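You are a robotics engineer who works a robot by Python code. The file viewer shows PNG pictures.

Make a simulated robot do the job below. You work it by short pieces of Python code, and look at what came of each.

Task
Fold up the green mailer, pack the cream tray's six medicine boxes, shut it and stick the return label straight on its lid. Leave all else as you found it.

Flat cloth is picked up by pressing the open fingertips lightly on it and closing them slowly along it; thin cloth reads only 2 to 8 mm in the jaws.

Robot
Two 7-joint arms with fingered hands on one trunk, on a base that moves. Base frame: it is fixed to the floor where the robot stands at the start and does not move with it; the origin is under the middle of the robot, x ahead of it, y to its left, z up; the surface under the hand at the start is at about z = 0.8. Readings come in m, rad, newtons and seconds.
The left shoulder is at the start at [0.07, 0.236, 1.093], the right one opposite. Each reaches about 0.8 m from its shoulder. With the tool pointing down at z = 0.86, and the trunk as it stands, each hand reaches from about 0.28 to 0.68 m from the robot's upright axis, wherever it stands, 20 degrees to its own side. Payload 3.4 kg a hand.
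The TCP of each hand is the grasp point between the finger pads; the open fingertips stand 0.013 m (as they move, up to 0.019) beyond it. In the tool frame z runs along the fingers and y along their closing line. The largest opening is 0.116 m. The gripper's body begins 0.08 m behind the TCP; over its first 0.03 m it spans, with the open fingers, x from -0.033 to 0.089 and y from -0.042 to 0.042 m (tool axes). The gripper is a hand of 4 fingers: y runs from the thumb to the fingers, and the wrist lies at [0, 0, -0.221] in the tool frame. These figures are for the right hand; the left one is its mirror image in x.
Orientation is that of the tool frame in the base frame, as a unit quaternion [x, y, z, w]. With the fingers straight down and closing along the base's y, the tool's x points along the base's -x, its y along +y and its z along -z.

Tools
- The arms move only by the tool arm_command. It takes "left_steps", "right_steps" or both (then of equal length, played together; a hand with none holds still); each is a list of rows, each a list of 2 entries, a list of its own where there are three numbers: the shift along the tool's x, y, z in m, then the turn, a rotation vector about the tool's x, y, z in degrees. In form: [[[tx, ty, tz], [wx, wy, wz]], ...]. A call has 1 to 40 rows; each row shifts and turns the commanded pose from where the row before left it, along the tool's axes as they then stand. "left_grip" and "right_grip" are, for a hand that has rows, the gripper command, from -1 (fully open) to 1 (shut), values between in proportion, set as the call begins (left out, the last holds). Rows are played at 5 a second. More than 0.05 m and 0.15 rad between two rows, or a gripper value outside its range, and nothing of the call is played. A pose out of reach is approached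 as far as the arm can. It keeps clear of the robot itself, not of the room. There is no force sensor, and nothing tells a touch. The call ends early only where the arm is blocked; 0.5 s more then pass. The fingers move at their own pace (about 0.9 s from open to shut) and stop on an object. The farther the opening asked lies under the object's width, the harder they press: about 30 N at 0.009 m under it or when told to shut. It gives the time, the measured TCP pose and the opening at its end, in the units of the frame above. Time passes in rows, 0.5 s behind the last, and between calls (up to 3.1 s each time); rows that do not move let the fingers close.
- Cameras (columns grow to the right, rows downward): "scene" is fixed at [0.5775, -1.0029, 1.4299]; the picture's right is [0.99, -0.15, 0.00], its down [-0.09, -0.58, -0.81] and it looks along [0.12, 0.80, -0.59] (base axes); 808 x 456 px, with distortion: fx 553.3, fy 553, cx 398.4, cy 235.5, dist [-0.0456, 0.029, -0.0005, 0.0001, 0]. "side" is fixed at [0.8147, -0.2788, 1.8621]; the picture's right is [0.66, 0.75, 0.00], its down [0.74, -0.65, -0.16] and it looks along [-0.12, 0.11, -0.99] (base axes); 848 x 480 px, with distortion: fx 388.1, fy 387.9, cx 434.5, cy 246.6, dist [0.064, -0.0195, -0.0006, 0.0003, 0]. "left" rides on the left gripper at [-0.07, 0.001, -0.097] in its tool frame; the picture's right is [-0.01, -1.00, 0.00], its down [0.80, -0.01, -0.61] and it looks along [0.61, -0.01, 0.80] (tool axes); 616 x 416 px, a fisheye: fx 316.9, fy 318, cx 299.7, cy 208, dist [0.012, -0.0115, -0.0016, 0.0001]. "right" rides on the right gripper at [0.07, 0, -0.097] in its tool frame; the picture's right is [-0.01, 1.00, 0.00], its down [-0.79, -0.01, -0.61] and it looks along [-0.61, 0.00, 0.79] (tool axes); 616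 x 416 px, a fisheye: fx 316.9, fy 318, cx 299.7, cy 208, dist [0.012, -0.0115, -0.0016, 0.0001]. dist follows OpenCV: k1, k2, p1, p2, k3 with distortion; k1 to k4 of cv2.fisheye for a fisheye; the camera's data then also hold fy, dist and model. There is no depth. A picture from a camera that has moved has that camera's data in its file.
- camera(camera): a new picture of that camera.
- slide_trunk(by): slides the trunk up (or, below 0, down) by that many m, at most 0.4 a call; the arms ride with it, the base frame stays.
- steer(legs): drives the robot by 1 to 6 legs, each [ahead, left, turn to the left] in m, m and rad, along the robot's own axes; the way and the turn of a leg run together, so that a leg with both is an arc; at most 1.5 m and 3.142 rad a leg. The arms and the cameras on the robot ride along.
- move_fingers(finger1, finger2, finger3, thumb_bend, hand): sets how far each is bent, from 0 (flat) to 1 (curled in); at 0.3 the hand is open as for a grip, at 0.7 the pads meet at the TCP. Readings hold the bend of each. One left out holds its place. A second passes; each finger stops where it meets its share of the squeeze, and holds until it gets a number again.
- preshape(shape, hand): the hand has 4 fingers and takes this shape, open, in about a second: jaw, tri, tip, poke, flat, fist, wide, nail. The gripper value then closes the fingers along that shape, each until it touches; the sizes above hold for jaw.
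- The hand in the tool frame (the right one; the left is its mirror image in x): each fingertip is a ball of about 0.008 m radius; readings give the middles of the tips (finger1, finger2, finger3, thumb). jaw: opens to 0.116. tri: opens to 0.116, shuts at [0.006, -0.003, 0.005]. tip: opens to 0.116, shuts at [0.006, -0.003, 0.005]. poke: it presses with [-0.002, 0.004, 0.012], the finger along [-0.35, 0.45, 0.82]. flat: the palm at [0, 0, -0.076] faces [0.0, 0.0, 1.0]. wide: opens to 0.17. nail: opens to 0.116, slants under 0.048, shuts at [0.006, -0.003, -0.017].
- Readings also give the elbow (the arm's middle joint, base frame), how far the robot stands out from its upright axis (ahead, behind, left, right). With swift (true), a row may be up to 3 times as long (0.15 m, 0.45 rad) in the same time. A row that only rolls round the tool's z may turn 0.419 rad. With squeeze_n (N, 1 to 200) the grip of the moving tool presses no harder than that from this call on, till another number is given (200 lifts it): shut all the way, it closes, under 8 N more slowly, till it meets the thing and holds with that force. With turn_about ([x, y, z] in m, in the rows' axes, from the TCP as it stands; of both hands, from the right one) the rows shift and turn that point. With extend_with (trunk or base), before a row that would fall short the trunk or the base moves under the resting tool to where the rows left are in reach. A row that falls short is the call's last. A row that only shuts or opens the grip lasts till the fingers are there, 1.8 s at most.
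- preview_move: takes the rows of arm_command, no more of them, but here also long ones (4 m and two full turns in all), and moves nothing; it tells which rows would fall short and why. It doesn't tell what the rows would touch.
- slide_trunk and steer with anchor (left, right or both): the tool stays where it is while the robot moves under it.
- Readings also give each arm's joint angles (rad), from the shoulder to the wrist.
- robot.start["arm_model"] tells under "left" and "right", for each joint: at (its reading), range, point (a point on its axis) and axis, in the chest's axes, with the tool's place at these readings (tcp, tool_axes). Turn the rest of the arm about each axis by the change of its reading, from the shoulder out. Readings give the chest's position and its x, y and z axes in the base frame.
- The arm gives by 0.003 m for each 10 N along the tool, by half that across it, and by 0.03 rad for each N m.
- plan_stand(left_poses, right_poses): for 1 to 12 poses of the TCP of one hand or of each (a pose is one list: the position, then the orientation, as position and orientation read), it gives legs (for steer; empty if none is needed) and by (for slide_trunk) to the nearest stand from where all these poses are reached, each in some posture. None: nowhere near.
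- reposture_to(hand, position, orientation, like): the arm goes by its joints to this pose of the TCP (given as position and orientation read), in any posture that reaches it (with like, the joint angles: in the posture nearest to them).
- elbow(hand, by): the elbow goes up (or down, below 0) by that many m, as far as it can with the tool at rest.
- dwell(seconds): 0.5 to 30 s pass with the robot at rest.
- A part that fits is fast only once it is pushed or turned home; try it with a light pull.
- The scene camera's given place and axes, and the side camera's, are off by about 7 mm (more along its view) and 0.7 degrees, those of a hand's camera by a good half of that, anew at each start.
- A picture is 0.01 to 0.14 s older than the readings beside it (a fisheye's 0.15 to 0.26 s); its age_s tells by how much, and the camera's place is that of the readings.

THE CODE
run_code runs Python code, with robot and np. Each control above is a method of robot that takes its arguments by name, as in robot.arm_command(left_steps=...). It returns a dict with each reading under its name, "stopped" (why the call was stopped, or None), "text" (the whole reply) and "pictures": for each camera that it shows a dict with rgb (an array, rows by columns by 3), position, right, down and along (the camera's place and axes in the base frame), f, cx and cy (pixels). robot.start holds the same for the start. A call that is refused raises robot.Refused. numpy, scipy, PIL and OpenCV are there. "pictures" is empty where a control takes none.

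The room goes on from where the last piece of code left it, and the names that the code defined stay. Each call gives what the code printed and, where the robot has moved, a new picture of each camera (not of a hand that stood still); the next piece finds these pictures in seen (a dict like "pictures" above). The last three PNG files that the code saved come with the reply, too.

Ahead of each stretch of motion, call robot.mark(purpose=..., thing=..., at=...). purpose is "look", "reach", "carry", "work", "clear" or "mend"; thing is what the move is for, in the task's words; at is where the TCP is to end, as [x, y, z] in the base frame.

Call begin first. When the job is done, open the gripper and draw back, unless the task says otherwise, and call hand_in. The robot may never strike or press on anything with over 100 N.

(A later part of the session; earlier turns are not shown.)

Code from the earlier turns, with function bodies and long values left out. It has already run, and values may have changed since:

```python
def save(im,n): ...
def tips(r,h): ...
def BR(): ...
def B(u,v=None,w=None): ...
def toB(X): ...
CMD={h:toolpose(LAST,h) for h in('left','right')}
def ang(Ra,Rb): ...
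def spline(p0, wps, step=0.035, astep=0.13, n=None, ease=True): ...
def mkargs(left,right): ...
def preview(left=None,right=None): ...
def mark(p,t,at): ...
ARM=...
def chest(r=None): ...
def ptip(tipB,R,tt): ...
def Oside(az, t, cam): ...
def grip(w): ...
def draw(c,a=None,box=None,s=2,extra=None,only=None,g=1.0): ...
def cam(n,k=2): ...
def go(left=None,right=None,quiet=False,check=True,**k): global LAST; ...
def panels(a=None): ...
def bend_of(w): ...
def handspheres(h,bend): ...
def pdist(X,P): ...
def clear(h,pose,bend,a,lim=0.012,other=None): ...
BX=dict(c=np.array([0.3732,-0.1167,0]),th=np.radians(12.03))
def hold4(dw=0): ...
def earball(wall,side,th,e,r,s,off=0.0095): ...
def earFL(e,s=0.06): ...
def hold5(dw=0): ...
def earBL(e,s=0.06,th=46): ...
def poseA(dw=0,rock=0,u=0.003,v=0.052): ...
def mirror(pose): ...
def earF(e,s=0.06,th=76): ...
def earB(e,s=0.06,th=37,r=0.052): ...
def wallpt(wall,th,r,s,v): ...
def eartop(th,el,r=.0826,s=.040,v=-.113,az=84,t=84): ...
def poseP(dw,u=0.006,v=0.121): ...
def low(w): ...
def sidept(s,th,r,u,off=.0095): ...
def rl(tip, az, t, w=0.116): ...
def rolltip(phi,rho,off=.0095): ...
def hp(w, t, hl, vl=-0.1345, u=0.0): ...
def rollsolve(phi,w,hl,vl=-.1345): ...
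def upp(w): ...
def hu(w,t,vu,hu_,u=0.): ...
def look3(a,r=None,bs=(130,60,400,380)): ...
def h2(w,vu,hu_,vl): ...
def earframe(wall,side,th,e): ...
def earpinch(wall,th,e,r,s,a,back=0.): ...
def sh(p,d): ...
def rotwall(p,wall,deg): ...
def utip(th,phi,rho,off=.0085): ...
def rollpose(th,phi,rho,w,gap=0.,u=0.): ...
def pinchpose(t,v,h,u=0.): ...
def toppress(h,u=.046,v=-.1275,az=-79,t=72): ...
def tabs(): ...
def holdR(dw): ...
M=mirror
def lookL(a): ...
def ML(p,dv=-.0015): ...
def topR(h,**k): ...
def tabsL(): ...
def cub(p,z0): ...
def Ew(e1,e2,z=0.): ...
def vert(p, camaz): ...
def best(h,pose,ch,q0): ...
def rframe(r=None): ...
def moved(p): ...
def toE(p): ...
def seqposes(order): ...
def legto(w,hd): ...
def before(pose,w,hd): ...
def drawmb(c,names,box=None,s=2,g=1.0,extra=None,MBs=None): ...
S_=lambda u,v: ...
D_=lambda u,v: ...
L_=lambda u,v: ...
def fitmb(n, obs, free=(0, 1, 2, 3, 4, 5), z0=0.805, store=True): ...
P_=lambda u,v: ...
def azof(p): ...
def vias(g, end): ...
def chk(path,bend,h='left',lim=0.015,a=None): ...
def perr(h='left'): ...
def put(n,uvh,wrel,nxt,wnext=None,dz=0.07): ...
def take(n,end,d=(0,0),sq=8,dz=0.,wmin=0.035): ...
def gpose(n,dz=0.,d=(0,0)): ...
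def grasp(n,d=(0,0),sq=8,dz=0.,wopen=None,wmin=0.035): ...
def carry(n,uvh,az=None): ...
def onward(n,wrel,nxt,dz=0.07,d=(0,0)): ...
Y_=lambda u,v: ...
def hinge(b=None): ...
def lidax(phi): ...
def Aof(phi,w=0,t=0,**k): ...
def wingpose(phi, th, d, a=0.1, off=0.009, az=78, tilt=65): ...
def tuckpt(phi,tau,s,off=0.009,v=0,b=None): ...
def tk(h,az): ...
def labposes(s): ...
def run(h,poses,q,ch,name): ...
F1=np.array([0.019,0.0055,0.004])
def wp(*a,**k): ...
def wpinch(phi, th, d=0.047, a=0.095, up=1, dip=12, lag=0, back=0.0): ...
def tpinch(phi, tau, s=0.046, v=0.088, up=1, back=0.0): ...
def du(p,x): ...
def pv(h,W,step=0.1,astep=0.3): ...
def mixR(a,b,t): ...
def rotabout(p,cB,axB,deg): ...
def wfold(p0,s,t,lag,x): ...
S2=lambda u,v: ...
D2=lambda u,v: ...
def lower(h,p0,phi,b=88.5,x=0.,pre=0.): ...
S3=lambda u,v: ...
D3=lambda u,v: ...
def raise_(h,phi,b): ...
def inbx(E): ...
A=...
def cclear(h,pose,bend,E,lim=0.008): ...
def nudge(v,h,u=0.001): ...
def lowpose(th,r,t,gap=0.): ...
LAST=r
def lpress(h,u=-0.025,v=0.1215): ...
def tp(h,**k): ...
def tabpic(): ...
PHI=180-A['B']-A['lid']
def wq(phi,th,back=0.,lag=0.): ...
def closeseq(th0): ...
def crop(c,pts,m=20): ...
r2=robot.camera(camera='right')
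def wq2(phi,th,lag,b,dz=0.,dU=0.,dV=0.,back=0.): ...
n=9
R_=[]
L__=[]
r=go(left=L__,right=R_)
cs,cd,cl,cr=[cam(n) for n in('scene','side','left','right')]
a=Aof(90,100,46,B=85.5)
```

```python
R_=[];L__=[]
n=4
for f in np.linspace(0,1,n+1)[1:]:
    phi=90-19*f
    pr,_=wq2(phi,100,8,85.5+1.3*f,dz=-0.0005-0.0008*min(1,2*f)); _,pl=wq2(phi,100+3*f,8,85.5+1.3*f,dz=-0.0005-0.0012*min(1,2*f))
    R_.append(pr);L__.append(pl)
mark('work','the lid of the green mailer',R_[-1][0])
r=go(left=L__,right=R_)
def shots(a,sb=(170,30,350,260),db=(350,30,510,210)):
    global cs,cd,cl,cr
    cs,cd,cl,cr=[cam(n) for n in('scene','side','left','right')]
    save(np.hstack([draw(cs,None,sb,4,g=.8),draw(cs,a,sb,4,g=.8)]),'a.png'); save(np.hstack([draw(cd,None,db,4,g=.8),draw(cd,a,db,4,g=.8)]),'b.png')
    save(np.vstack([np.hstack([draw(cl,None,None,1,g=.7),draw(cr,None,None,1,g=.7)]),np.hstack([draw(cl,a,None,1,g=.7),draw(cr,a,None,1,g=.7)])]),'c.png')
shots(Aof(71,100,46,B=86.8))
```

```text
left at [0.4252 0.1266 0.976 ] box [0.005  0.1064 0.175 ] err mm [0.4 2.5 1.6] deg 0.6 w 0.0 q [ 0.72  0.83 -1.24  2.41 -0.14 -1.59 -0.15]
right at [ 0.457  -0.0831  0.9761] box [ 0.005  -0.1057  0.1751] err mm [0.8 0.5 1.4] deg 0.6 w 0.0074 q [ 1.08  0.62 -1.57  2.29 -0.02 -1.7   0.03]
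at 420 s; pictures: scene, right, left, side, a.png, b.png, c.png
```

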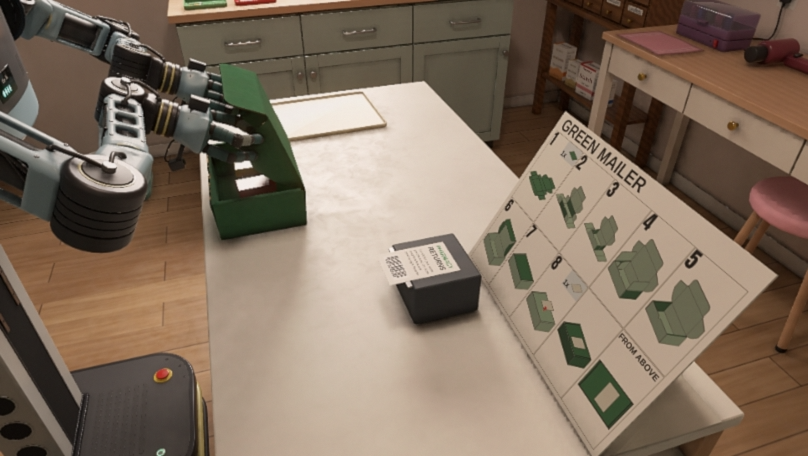

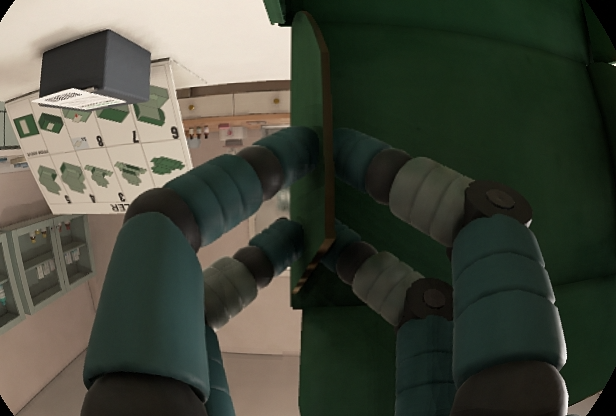

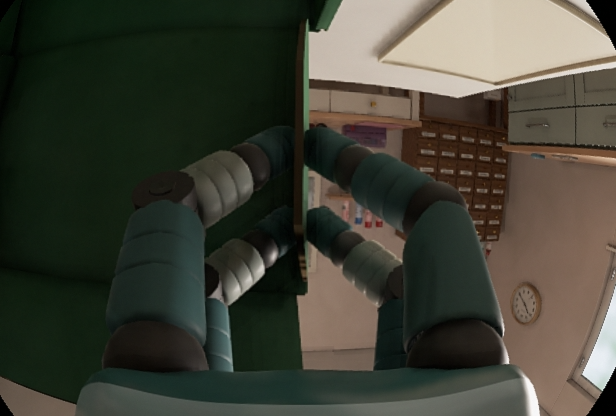

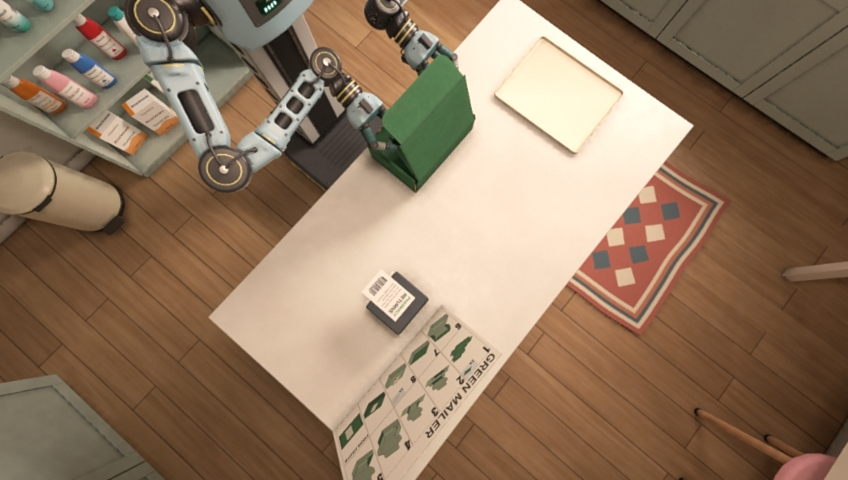

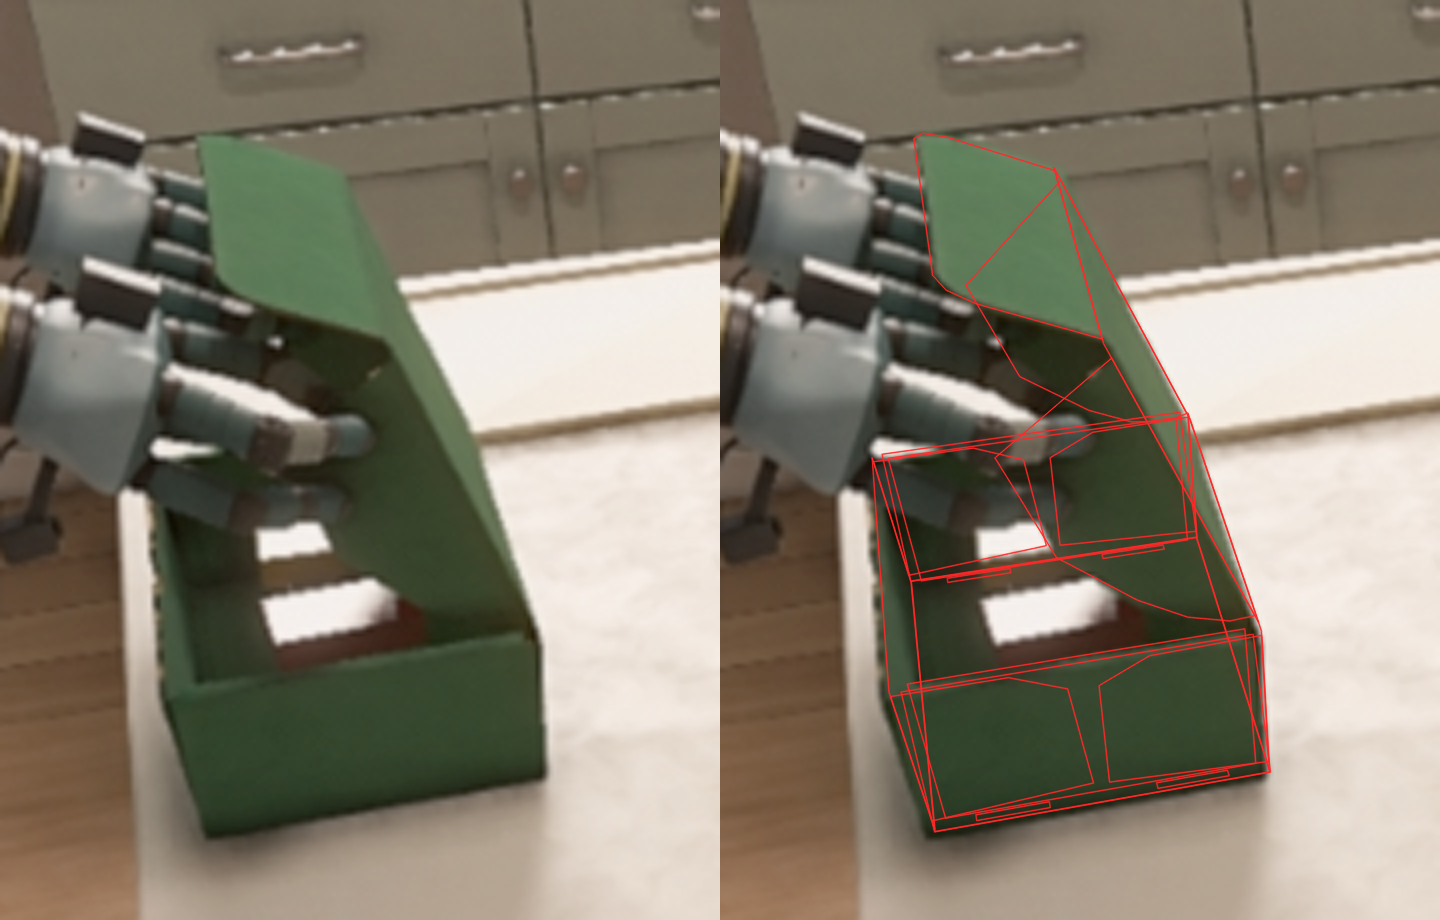

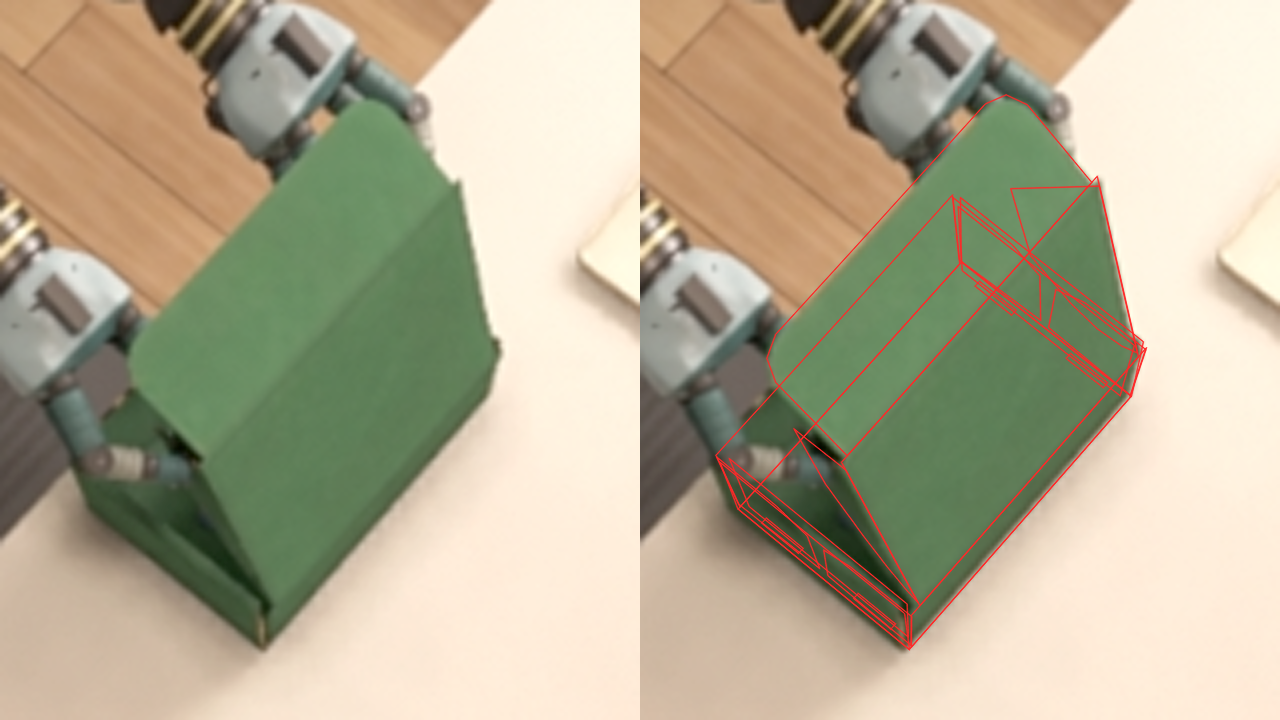

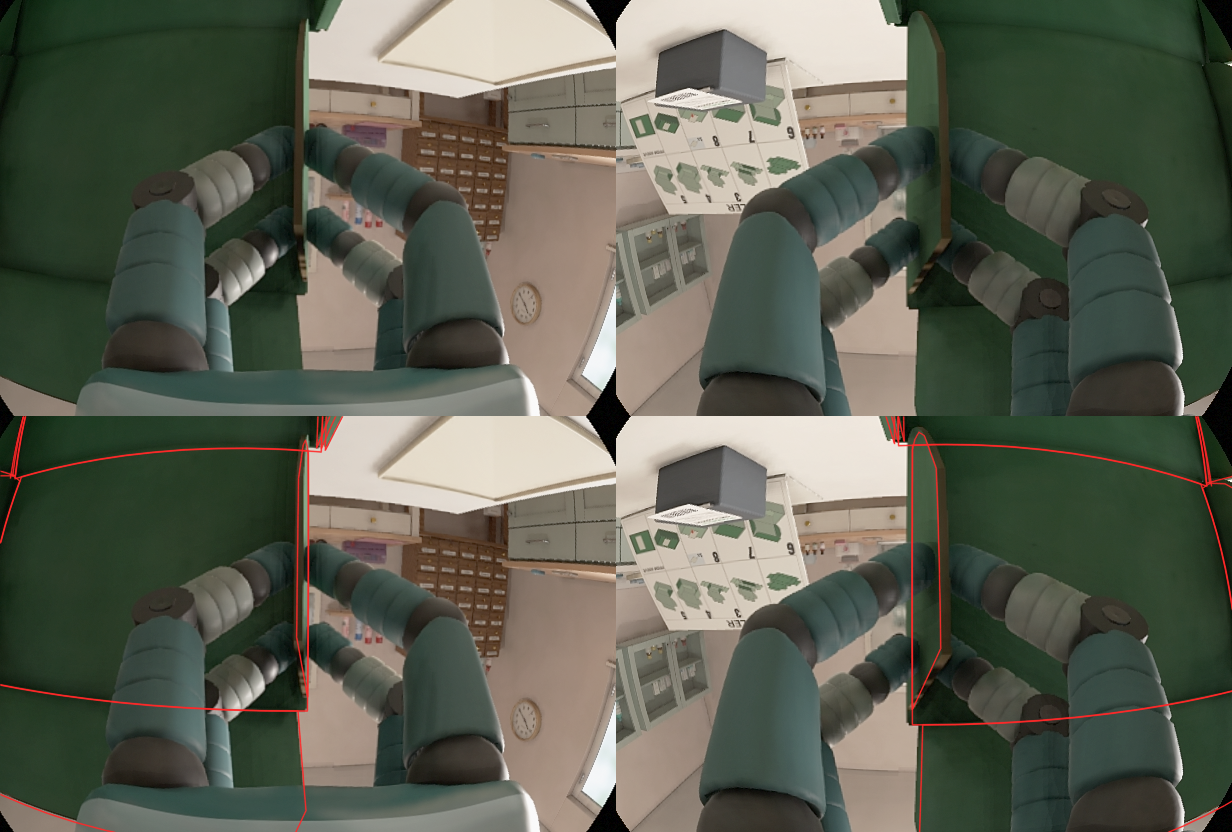

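```python
P=panels(Aof(44,92,46,B=87))
for n in('wR','tuck','lid','F'): print(n,np.round(P[n],4).tolist())
print(ARM['left']['rg'].T, F1)
R_=[];L__=[]
for phi in(65.5,60,55,50,46.5,44):
    f=(71-phi)/27
    pr,_=wq2(phi,100,8,86.8+.7*f,dz=-0.0013); _,pl=wq2(phi,103,8,86.8+.7*f,dz=-0.0017)
    R_.append(pr);L__.append(pl)
print(clear('right',R_[-1],[.7]*4,Aof(44,100,46,B=87.5),other=('left',L__[-1],[.7]*4)))
r=preview(left=L__,right=R_)
```

```text
wR [[0.0821, -0.114, 0.0842], [0.0723, -0.1136, 0.0769], [0.0533, -0.113, 0.0717], [0.0286, -0.1124, 0.0719], [-0.0133, -0.1116, 0.0804], [-0.0543, -0.1116, 0.12], [-0.0237, -0.114, 0.1863]]
tuck [[-0.0291, -0.109, 0.1915], [-0.084, -0.109, 0.1896], [-0.096, -0.103, 0.1892], [-0.101, -0.09, 0.189], [-0.101, 0.09, 0.189], [-0.096, 0.103, 0.1892], [-0.084, 0.109, 0.1896], [-0.0291, 0.109, 0.1915]]
lid [[0.085, -0.114, 0.0814], [-0.0291, -0.114, 0.1915], [-0.0291, 0.114, 0.1915], [0.085, 0.114, 0.0814]]
F [[-0.0808, -0.1225, 0.002], [-0.0863, -0.1225, 0.0813], [-0.0863, 0.1225, 0.0813], [-0.0808, 0.1225, 0.002]]
[[-1.15192 -0.40143 -2.56563  0.03491 -2.86234 -2.00713 -3.00197]
 [ 2.96706  2.56563  2.56563  2.51327  2.86234  2.00713  3.00197]] [0.019  0.0055 0.004 ]
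wR~f1.tip -3; wR~f3.tip -2
every row is in reach
left fingertips at the last pose, as now bent (base frame): [[0.397, 0.111, 0.909], [0.397, 0.115, 0.947], [0.394, 0.127, 0.946], [0.395, 0.123, 0.909]]
right fingertips at the last pose, as now bent (base frame): [[0.422, -0.078, 0.908], [0.425, -0.085, 0.946], [0.425, -0.098, 0.946], [0.426, -0.092, 0.908]]
at 420 s; pictures: scene, side
```

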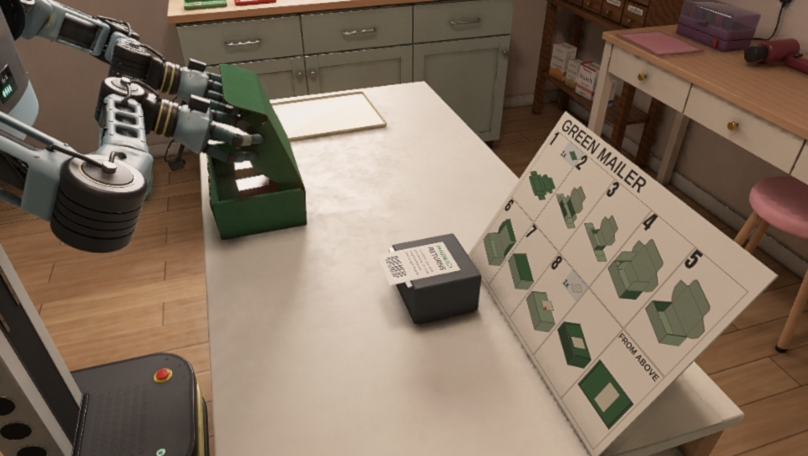

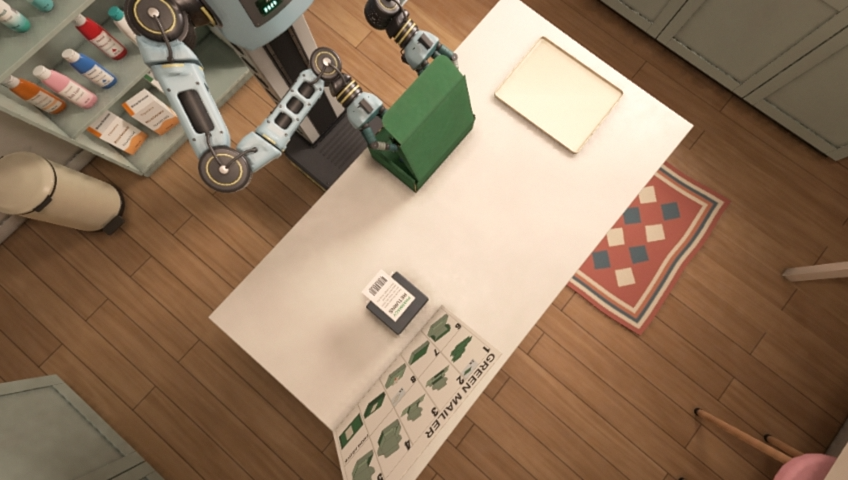

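```python
mark('work','the lid of the green mailer',R_[-1][0])
r=go(left=L__,right=R_)
shots(Aof(44,100,46,B=87.5),sb=(160,70,340,260),db=(340,40,500,210))
```

```text
left at [0.3908 0.1201 0.9293] box [-0.0299  0.1051  0.1283] err mm [0.1 1.2 1.6] deg 0.7 w 0.0 q [ 0.5   0.81 -1.55  2.17 -1.05 -1.52  0.24]
right at [ 0.4224 -0.0888  0.9288] box [-0.03   -0.1062  0.1278] err mm [0.4 0.1 1. ] deg 0.6 w 0.0072 q [ 0.91  0.53 -1.94  2.06 -0.82 -1.8   0.3 ]
at 422 s; pictures: scene, right, left, side, a.png, b.png, c.png
```

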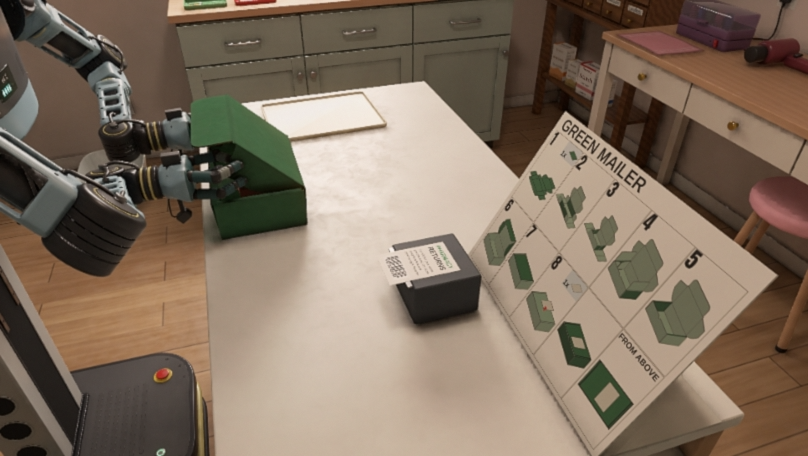

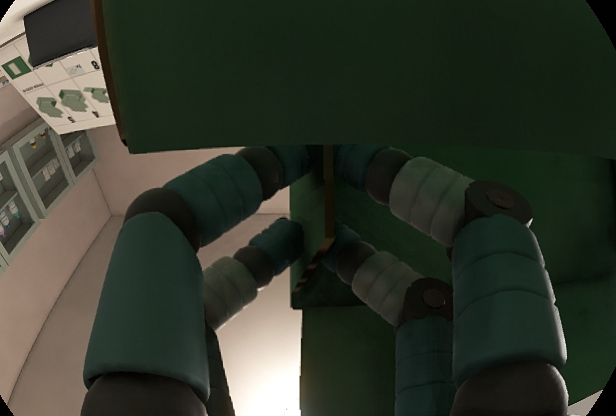

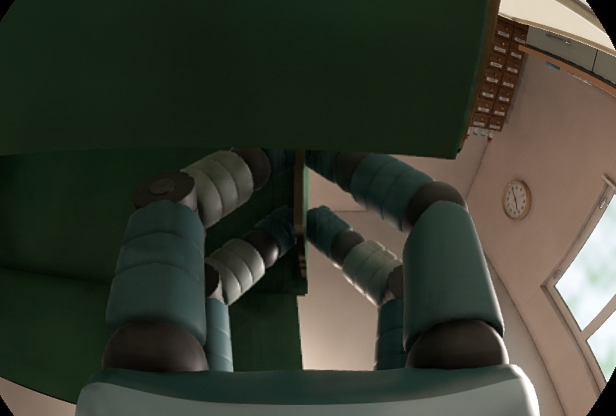

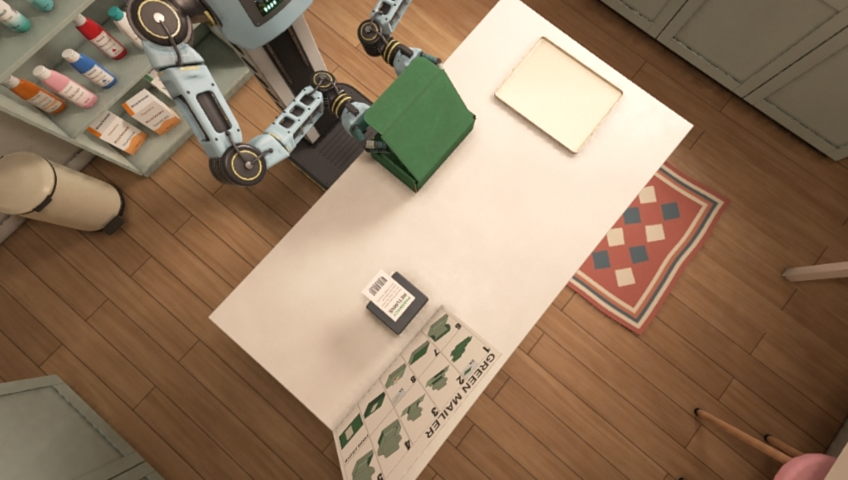

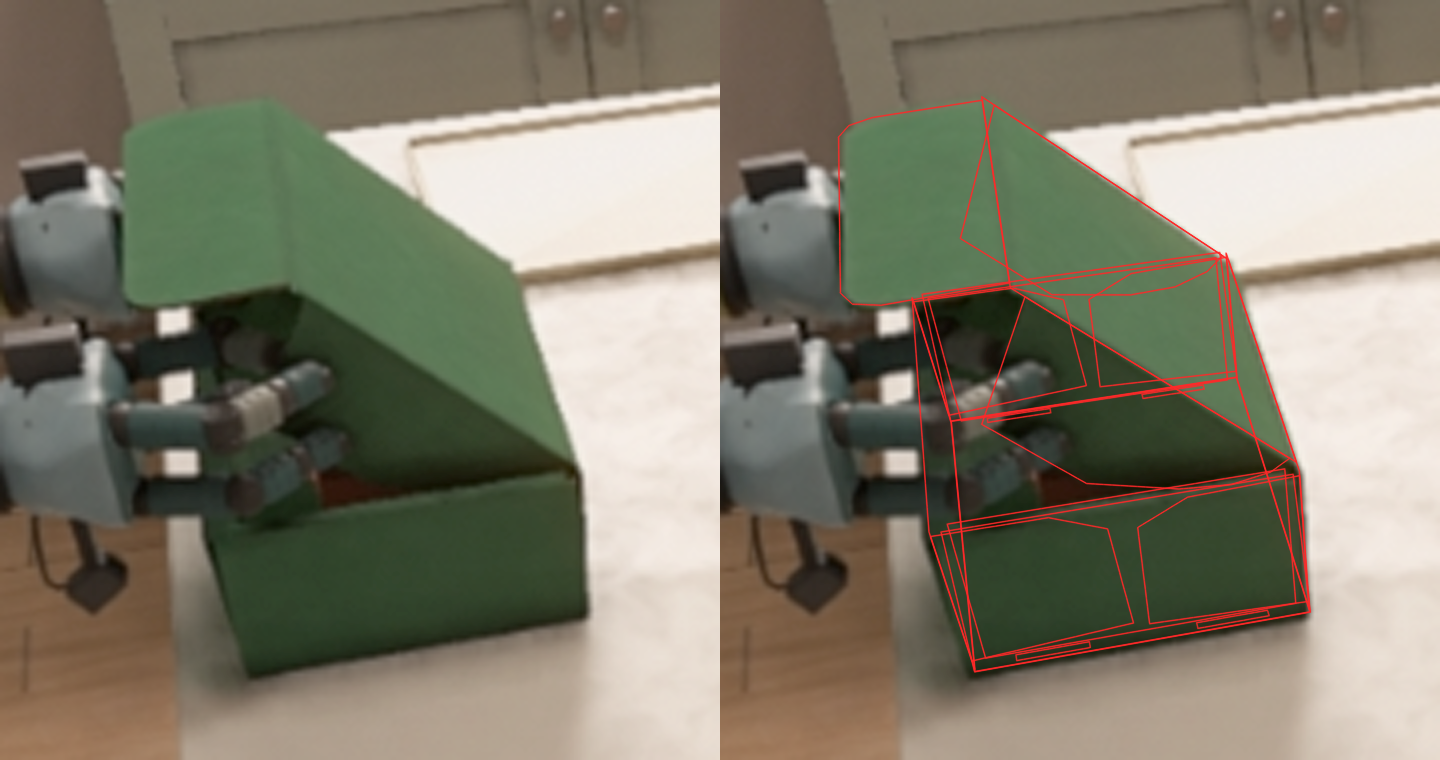

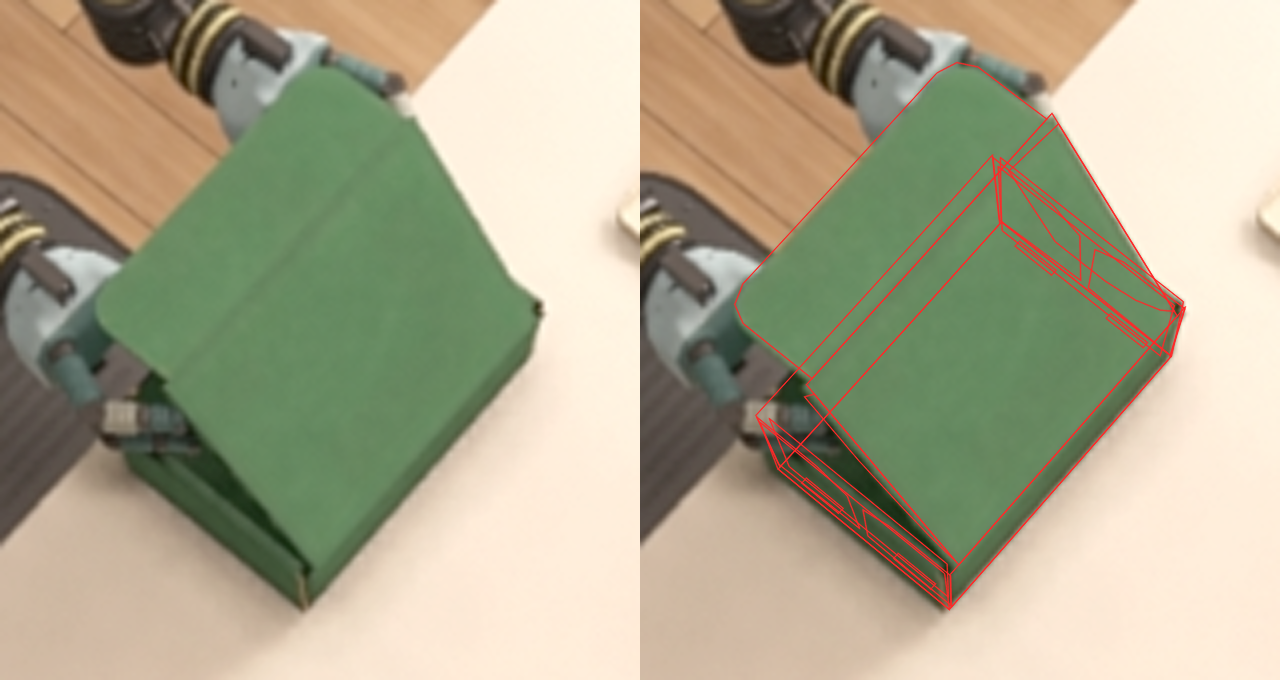

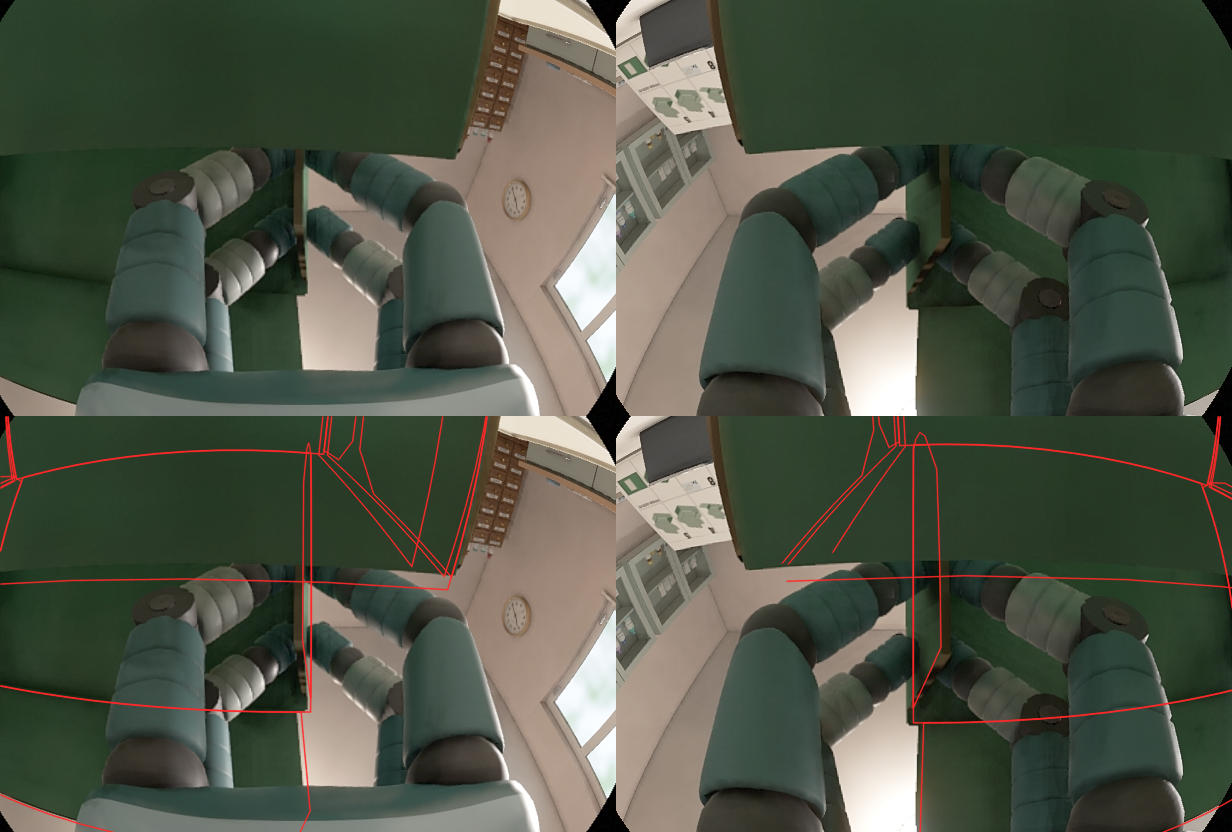

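```python
BX['c']=BX['c']+BR()@np.array([-0.002,-0.001,0]); A.update(B=86.0,wL=92,wR=92,F=87); PHI=44; A['lid']=180-A['B']-PHI
print(hinge())
WO=0.03; bo=bend_of(WO)
S,N=handspheres('left',bo); TL=np.mean([S[i,:3] for i,n in enumerate(N) if n in('f1.tip','f4.tip')],axis=0); print(TL,[S[i,:3] for i,n in enumerate(N) if n=='f1.tip'])
def lidpose(phi,a=0.075,v=0.,press=0.,t=0,az=0):
    ea,en=lidax(phi); return ptip(hinge()+a*ea-(0.0094-press)*en+[0,v,0],Oside(az,t,1),TL)
p0=CMD['left']
def HP(u,v,w,az,t,c=1): return (B(u,v,w),Oside(az,t,c))
print(np.round(toB(p0[0]),4),np.degrees(ang(p0[1],Oside(0,90,1))))
WL=[sh(p0,[0,0.004,0.001]),HP(-0.060,0.110,0.129,-2,90),HP(-0.078,0.122,0.129,-10,90),HP(-0.074,0.160,0.131,-22,88),HP(-0.03,0.185,0.14,-30,80),HP(0.03,0.172,0.165,-30,62),HP(0.065,0.115,0.195,-20,35),HP(0.068,0.04,0.185,-6,10),sh(lidpose(44),[0.006,0,0.009]),lidpose(44)]
pathL=spline(p0,WL)
chk(pathL,bo,'left',0.012)
q=run('left',[p0]+WL+[lidpose(f) for f in(29,20,10,0)],np.array(LAST['left_joint angles']),chest(),'lid')
pv('left',WL+[lidpose(f) for f in(29,0)])
```

```text
[0.08634564 0.         0.08130634]
[-0.019       0.          0.00479741] [array([-0.019     ,  0.02301724,  0.00479741])]
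[-0.0281  0.1049  0.1267] 5.000000000000003
0 [-0.041  0.109  0.129] wL~f4.tip 12
9 [0.051 0.153 0.182] lid~f1.1 11; wL~f1.1 11
18 [0.058 0.    0.145] lid~f4.tip 1; lid~f1.tip 1
rows 19 forearm clearance 0.129
    lid left err 1 min margin j4 0.16 q4 1.21-2.35 [ 1.51  0.28 -1.71  1.38  1.55 -1.41 -0.47] elbowE [0.3  0.21] 1.17
left 19 every row is in reach
left
at 422 s; pictures: scene, side
```

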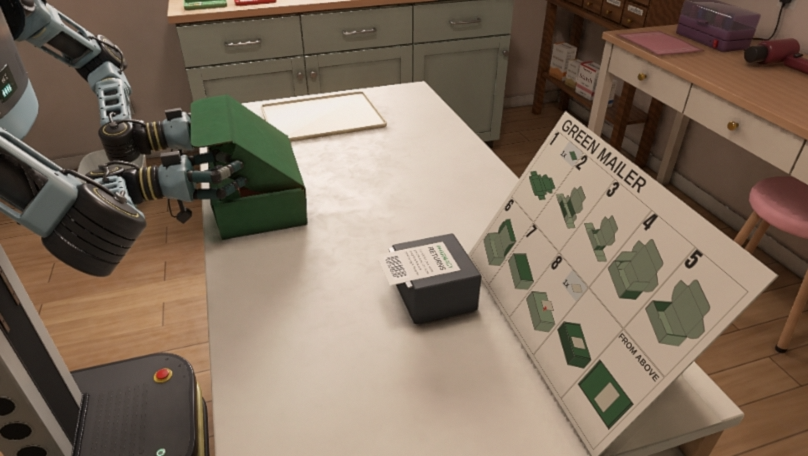

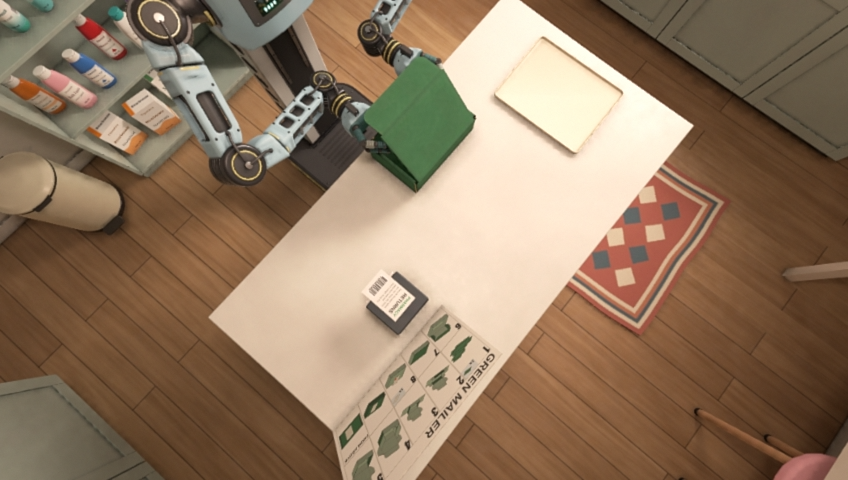

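```python
S,N=handspheres('right',bo); TRo=np.mean([S[i,:3] for i,n in enumerate(N) if n in('f1.tip','f4.tip')],axis=0)
def tpush(phi,tau,s,t,az=0,v=0.,off=0.0094,bend=bo):
    # right hand, camera down; the foremost tip of the lower pair touches the tuck
    R=Oside(az,t,-1); ea,en=lidax(phi); k=np.radians(tau); nout=np.sin(k)*ea-np.cos(k)*en
    S,N=handspheres('right',bend); T=[S[i,:3] for i,n in enumerate(N) if n in('f1.tip','f4.tip')]
    mid=np.mean(T,axis=0); d=[((BR().T@R@(x-mid))@nout) for x in T]
    return ptip(tuckpt(phi,tau,s,off=off-min(d),v=v),R,mid)
for az in(0,10,18):
    seq=[(29,46,.060,70),(29,60,.058,72),(29,75,.055,76),(29,90,.052,81),(29,103,.050,86),(26,104,.048,88),(23,103,.045,90),(20,101,.040,91)]
    PT=[tpush(*x,az=az) for x in seq]
    p1=sh(CMD['right'],[0,-0.0065,0])
    WR=[p1,HP(-0.065,-0.111,0.129,2,90,-1),HP(-0.10,-0.095,0.129,6,90,-1),HP(-0.135,-0.05,0.14,az*.5+5,85,-1),HP(-0.135,-0.01,0.18,az,75,-1),sh(PT[0],[-0.003,0,0.012])]
    run('right',[CMD['right']]+WR+PT,np.array(LAST['right_joint angles']),chest(),'az%d'%az)
    pv('right',WR+PT)
    for x,p in zip(seq,PT): print(x,np.round(toB(p[0]),3),clear('right',p,bo,Aof(x[0],91,x[1]),0.008,other=('left',lidpose(x[0]),bo)))
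```

```text
az0 right err 0 min margin j4 0.26 q4 1.84-2.25 [-0.02  0.18 -1.26  1.84 -1.52 -1.27 -0.09] elbowE [ 0.04 -0.34] 0.91
right 10 right hand would fall short: row 5, 6, 7 (row 5: the arm would meet the robot's body; short by 0.004 m and 0.017 rad; another posture of the arm reaches the last pose; with extend_with the robot looks for a place from which the rows are in reach)
right 
(29, 46, 0.06, 70) [-0.11   0.     0.169] tuck~f1.tip 1; tuck~f4.tip 1
(29, 60, 0.058, 72) [-0.106  0.     0.156] tuck~f4.tip 1; tuck~f1.tip 1
(29, 75, 0.055, 76) [-0.097 -0.     0.145] tuck~f4.tip 1; tuck~f1.tip 1
(29, 90, 0.052, 81) [-0.087  0.     0.137] tuck~f4.tip 1; tuck~f1.tip 1
(29, 103, 0.05, 86) [-0.079  0.     0.132] tuck~f1.tip 1; tuck~f4.tip 1
(26, 104, 0.048, 88) [-0.079 -0.     0.125] tuck~f1.tip 1; tuck~f4.tip 1
(23, 103, 0.045, 90) [-0.081  0.     0.12 ] tuck~f1.tip 1; tuck~f4.tip 1
(20, 101, 0.04, 91) [-0.083  0.     0.116] tuck~f1.tip 1; tuck~f4.tip 1
    az10 right err 0 min margin j4 0.15 q4 1.96-2.36 [ 0.07  0.35 -1.33  1.96 -1.41 -1.18 -0.06] elbowE [ 0.06 -0.38] 0.92
right 10 right hand would fall short: row 6, 7 (row 6: the arm would meet the robot's body; short by 0.031 m and 0.105 rad; another posture of the arm reaches the last pose; with extend_with the robot looks for a place from which the rows are in reach)
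right 
(29, 46, 0.06, 70) [-0.111  0.     0.17 ] tuck~f4.tip 1; tuck~f1.tip 4
(29, 60, 0.058, 72) [-0.107  0.     0.158] tuck~f4.tip 1; tuck~f1.tip 6
(29, 75, 0.055, 76) [-0.099 -0.     0.147] tuck~f4.tip 1; tuck~f4.2 6
(29, 90, 0.052, 81) [-0.091 -0.     0.138] tuck~f4.tip 1; tuck~f4.2 7
(29, 103, 0.05, 86) [-0.082 -0.001  0.133] tuck~f4.tip 1; tuck~f4.2 7
(26, 104, 0.048, 88) [-0.083 -0.001  0.126] tuck~f4.tip 1; tuck~f4.2 7
(23, 103, 0.045, 90) [-0.085 -0.001  0.12 ] tuck~f4.tip 1; tuck~f4.2 7
(20, 101, 0.04, 91) [-0.087 -0.001  0.117] tuck~f4.tip 1; tuck~f4.2 7
    az18 right err 0 min margin j4 0.07 q4 2.04-2.45 [ 0.18  0.48 -1.41  2.04 -1.33 -1.11 -0.01] elbowE [ 0.08 -0.42] 0.94
right 10 right hand would fall short: row 6, 7 (row 6: the arm would meet the robot's body; short by 0.031 m and 0.105 rad; another posture of the arm reaches the last pose; with extend_with the robot looks for a place from which the rows are in reach)
right 
(29, 46, 0.06, 70) [-0.111  0.001  0.171] tuck~f4.tip 1; tuck~f4.2 5
(29, 60, 0.058, 72) [-0.107  0.     0.159] tuck~f4.tip 1; tuck~f4.2 5
(29, 75, 0.055, 76) [-0.101 -0.     0.148] tuck~f4.tip 1; tuck~f4.2 6
(29, 90, 0.052, 81) [-0.093 -0.001  0.14 ] tuck~f4.tip 1; tuck~f4.2 6
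(29, 103, 0.05, 86) [-0.085 -0.001  0.134] tuck~f4.tip 1; tuck~f4.2 6
(26, 104, 0.048, 88) [-0.086 -0.001  0.126] tuck~f4.tip 1; tuck~f4.2 6
(23, 103, 0.045, 90) [-0.088 -0.001  0.121] tuck~f4.tip 1; tuck~f4.2 6
(20, 101, 0.04, 91) [-0.09  -0.002  0.117] tuck~f4.tip 1; tuck~f4.2 6
at 422 s; pictures: scene, side
```

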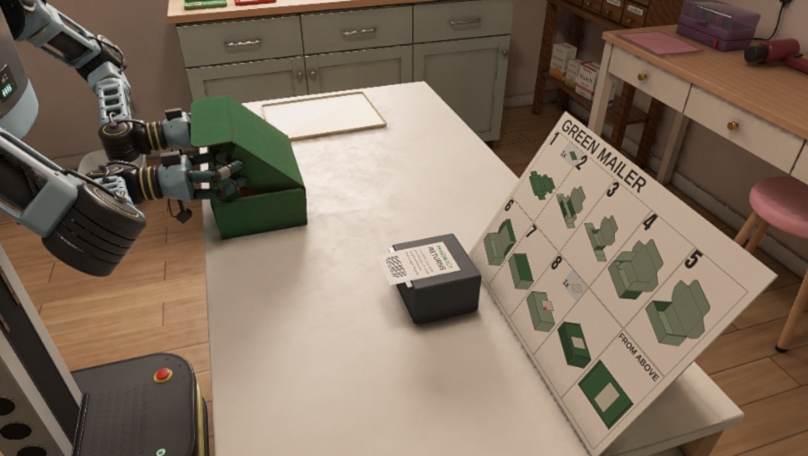

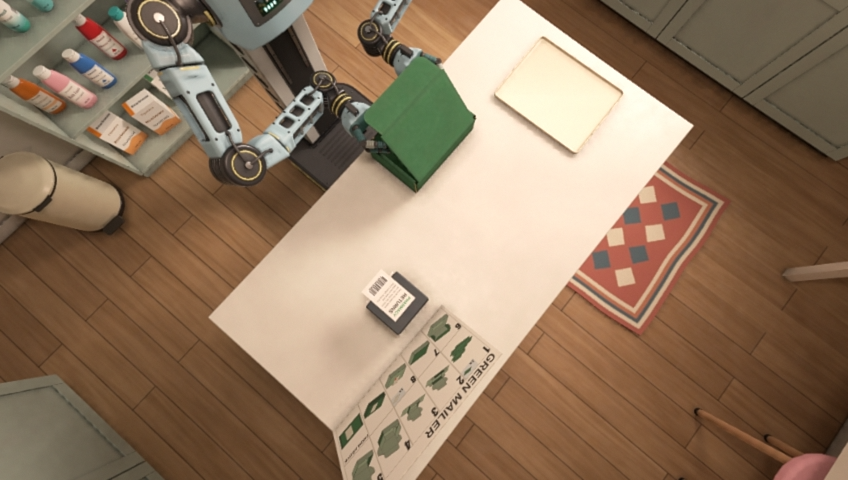

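```python
for az,v in((0,-0.005),(6,-0.005)):
    seq=[(29,46,.060,86),(29,60,.058,86),(29,75,.055,87),(29,90,.052,88),(29,103,.050,89),(26,104,.048,90),(23,103,.045,91),(20,101,.040,92)]
    PT=[tpush(*x,az=az,v=v) for x in seq]
    WR=[p1,HP(-0.065,-0.111,0.129,2,90,-1),HP(-0.10,-0.10,0.129,5,90,-1),HP(-0.132,-0.06,0.135,6,90,-1),HP(-0.135,-0.02,0.18,az,90,-1),sh(PT[0],[-0.003,0,0.012])]
    run('right',[CMD['right']]+WR+PT,np.array(LAST['right_joint angles']),chest(),'az%d'%az)
    path=spline(CMD['right'],WR+PT,step=0.012)
    print(len(path),robot.preview_move(**mkargs(None,path))['text'].split('fingertips')[0])
    for x,p in zip(seq,PT): print(x,np.round(toB(p[0]),3),clear('right',p,bo,Aof(x[0],91,x[1]),0.008,other=('left',lidpose(x[0]),bo)))
```

```text
az0 right err 0 min margin j4 0.29 q4 1.84-2.22 [-0.01  0.2  -1.27  1.84 -1.53 -1.28 -0.07] elbowE [ 0.04 -0.34] 0.91
27 right hand would fall short: row 19 (row 19: the arm would meet the robot's body; short by 0.004 m and 0.017 rad; another posture of the arm reaches the last pose; with extend_with the robot looks for a place from which the rows are in reach)
right 
(29, 46, 0.06, 86) [-0.116 -0.005  0.169] tuck~f1.tip 1; tuck~f4.tip 1
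(29, 60, 0.058, 86) [-0.11  -0.005  0.156] tuck~f4.tip 1; tuck~f1.tip 1
(29, 75, 0.055, 87) [-0.101 -0.005  0.144] tuck~f1.tip 1; tuck~f4.tip 1
(29, 90, 0.052, 88) [-0.09  -0.005  0.136] tuck~f1.tip 1; tuck~f4.tip 1
(29, 103, 0.05, 89) [-0.08  -0.005  0.132] tuck~f1.tip 1; tuck~f4.tip 1
(26, 104, 0.048, 90) [-0.08  -0.005  0.125] tuck~f1.tip 1; tuck~f4.tip 1
(23, 103, 0.045, 91) [-0.082 -0.005  0.119] tuck~f1.tip 1; tuck~f4.tip 1
(20, 101, 0.04, 92) [-0.084 -0.005  0.116] F~f4.2 8; F~f1.2 8; tuck~f1.tip 1; tuck~f4.tip 1
    az6 right err 0 min margin j4 0.29 q4 1.92-2.22 [ 0.05  0.3  -1.32  1.92 -1.46 -1.23 -0.05] elbowE [ 0.05 -0.37] 0.92
27 right hand would fall short: row 19 (row 19: the arm would meet the robot's body; short by 0.004 m and 0.017 rad; another posture of the arm reaches the last pose; with extend_with the robot looks for a place from which the rows are in reach)
right 
(29, 46, 0.06, 86) [-0.116 -0.005  0.17 ] tuck~f4.tip 1; tuck~f1.tip 3
(29, 60, 0.058, 86) [-0.111 -0.005  0.157] tuck~f4.tip 1; tuck~f1.tip 4
(29, 75, 0.055, 87) [-0.102 -0.005  0.146] tuck~f4.tip 1; tuck~f1.tip 5
(29, 90, 0.052, 88) [-0.092 -0.005  0.137] tuck~f4.tip 1; tuck~f1.tip 6
(29, 103, 0.05, 89) [-0.082 -0.005  0.132] tuck~f4.tip 1; tuck~f1.tip 6
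(26, 104, 0.048, 90) [-0.082 -0.006  0.125] tuck~f4.tip 1; tuck~f1.tip 6
(23, 103, 0.045, 91) [-0.084 -0.006  0.12 ] tuck~f4.tip 1; tuck~f1.tip 6
(20, 101, 0.04, 92) [-0.086 -0.006  0.117] tuck~f4.tip 1; tuck~f1.tip 6
at 422 s; pictures: scene, side
```

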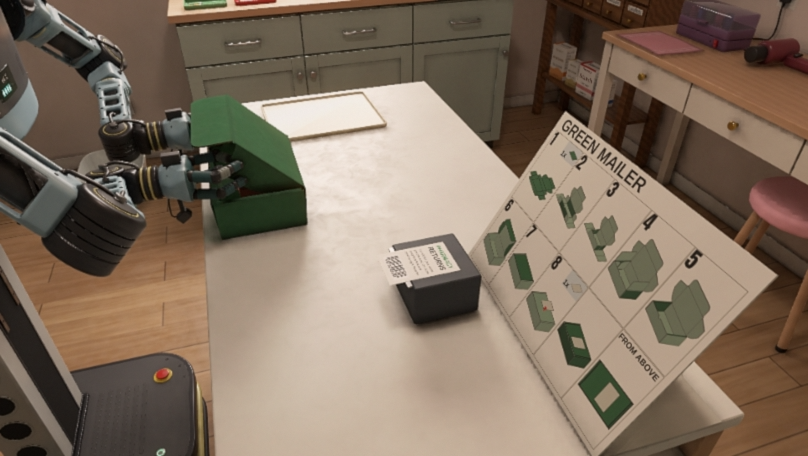

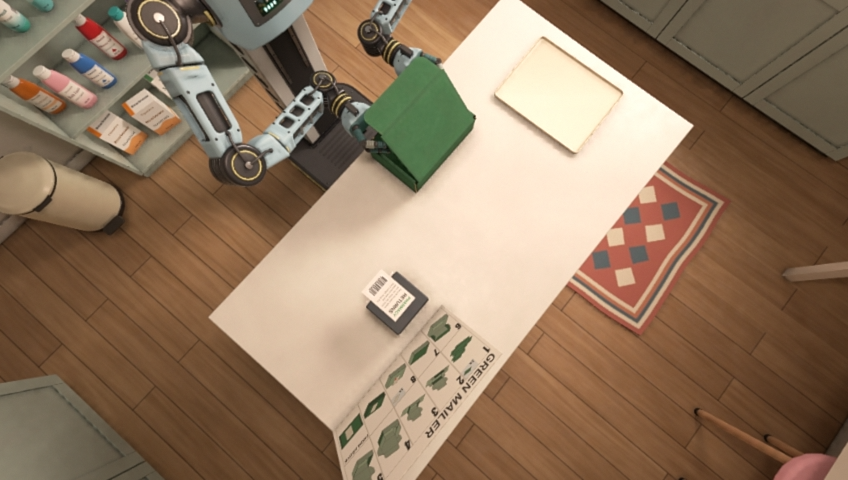

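```python
WL=[HP(-0.060,0.110,0.129,-2,90),HP(-0.078,0.122,0.129,-10,90),HP(-0.074,0.162,0.131,-22,88),HP(-0.03,0.188,0.14,-30,80),HP(0.03,0.177,0.167,-30,62),HP(0.068,0.118,0.198,-20,35),HP(0.068,0.04,0.185,-6,10),sh(lidpose(44),[0.006,0,0.009]),lidpose(44,press=-0.0008)]
pa=sh(p0,[0,0.0025,0.001]); pb=sh(p0,[-0.001,0.0045,0.0015])
pathL=[pa,pb]+spline(pb,WL)
pathR=[sh(CMD['right'],[0,-0.0035,0]),sh(CMD['right'],[0,-0.0068,0])]
chk(pathL,bo,'left',0.011)
mark('reach','the lid of the green mailer',pathL[-1][0])
r=go(left=pathL,right=pathR,left_grip=grip(WO))
print(np.round(toB(tips(r,'left')),4))
shots(Aof(44,92,46),sb=(160,70,340,260),db=(340,40,500,210))
```

```text
0 [-0.028  0.107  0.128] wL~f4.tip 9; wL~f3.tip 11
20 [0.058 0.    0.146] lid~f4.tip 2; lid~f1.tip 2
rows 21 forearm clearance 0.116
left at [0.4935 0.0295 0.9456] box [0.06   0.0011 0.1446] err mm [ 1.5  1.1 -0.9] deg 0.3 w 0.0305 q [ 1.46  0.24 -1.47  1.25  1.45 -1.61 -0.56]
right at [ 0.4242 -0.0953  0.9274] box [-0.0272 -0.1119  0.1264] err mm [ 1.2  0.2 -0.4] deg 0.2 w 0.0071 q [ 0.91  0.56 -1.95  2.09 -0.82 -1.79  0.29]
[[ 0.0408 -0.0222  0.1411]
 [ 0.0792 -0.022   0.1405]
 [ 0.0792  0.0242  0.1402]
 [ 0.0421  0.0241  0.14  ]]
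at 427 s; pictures: scene, right, left, side, a.png, b.png, c.png
```

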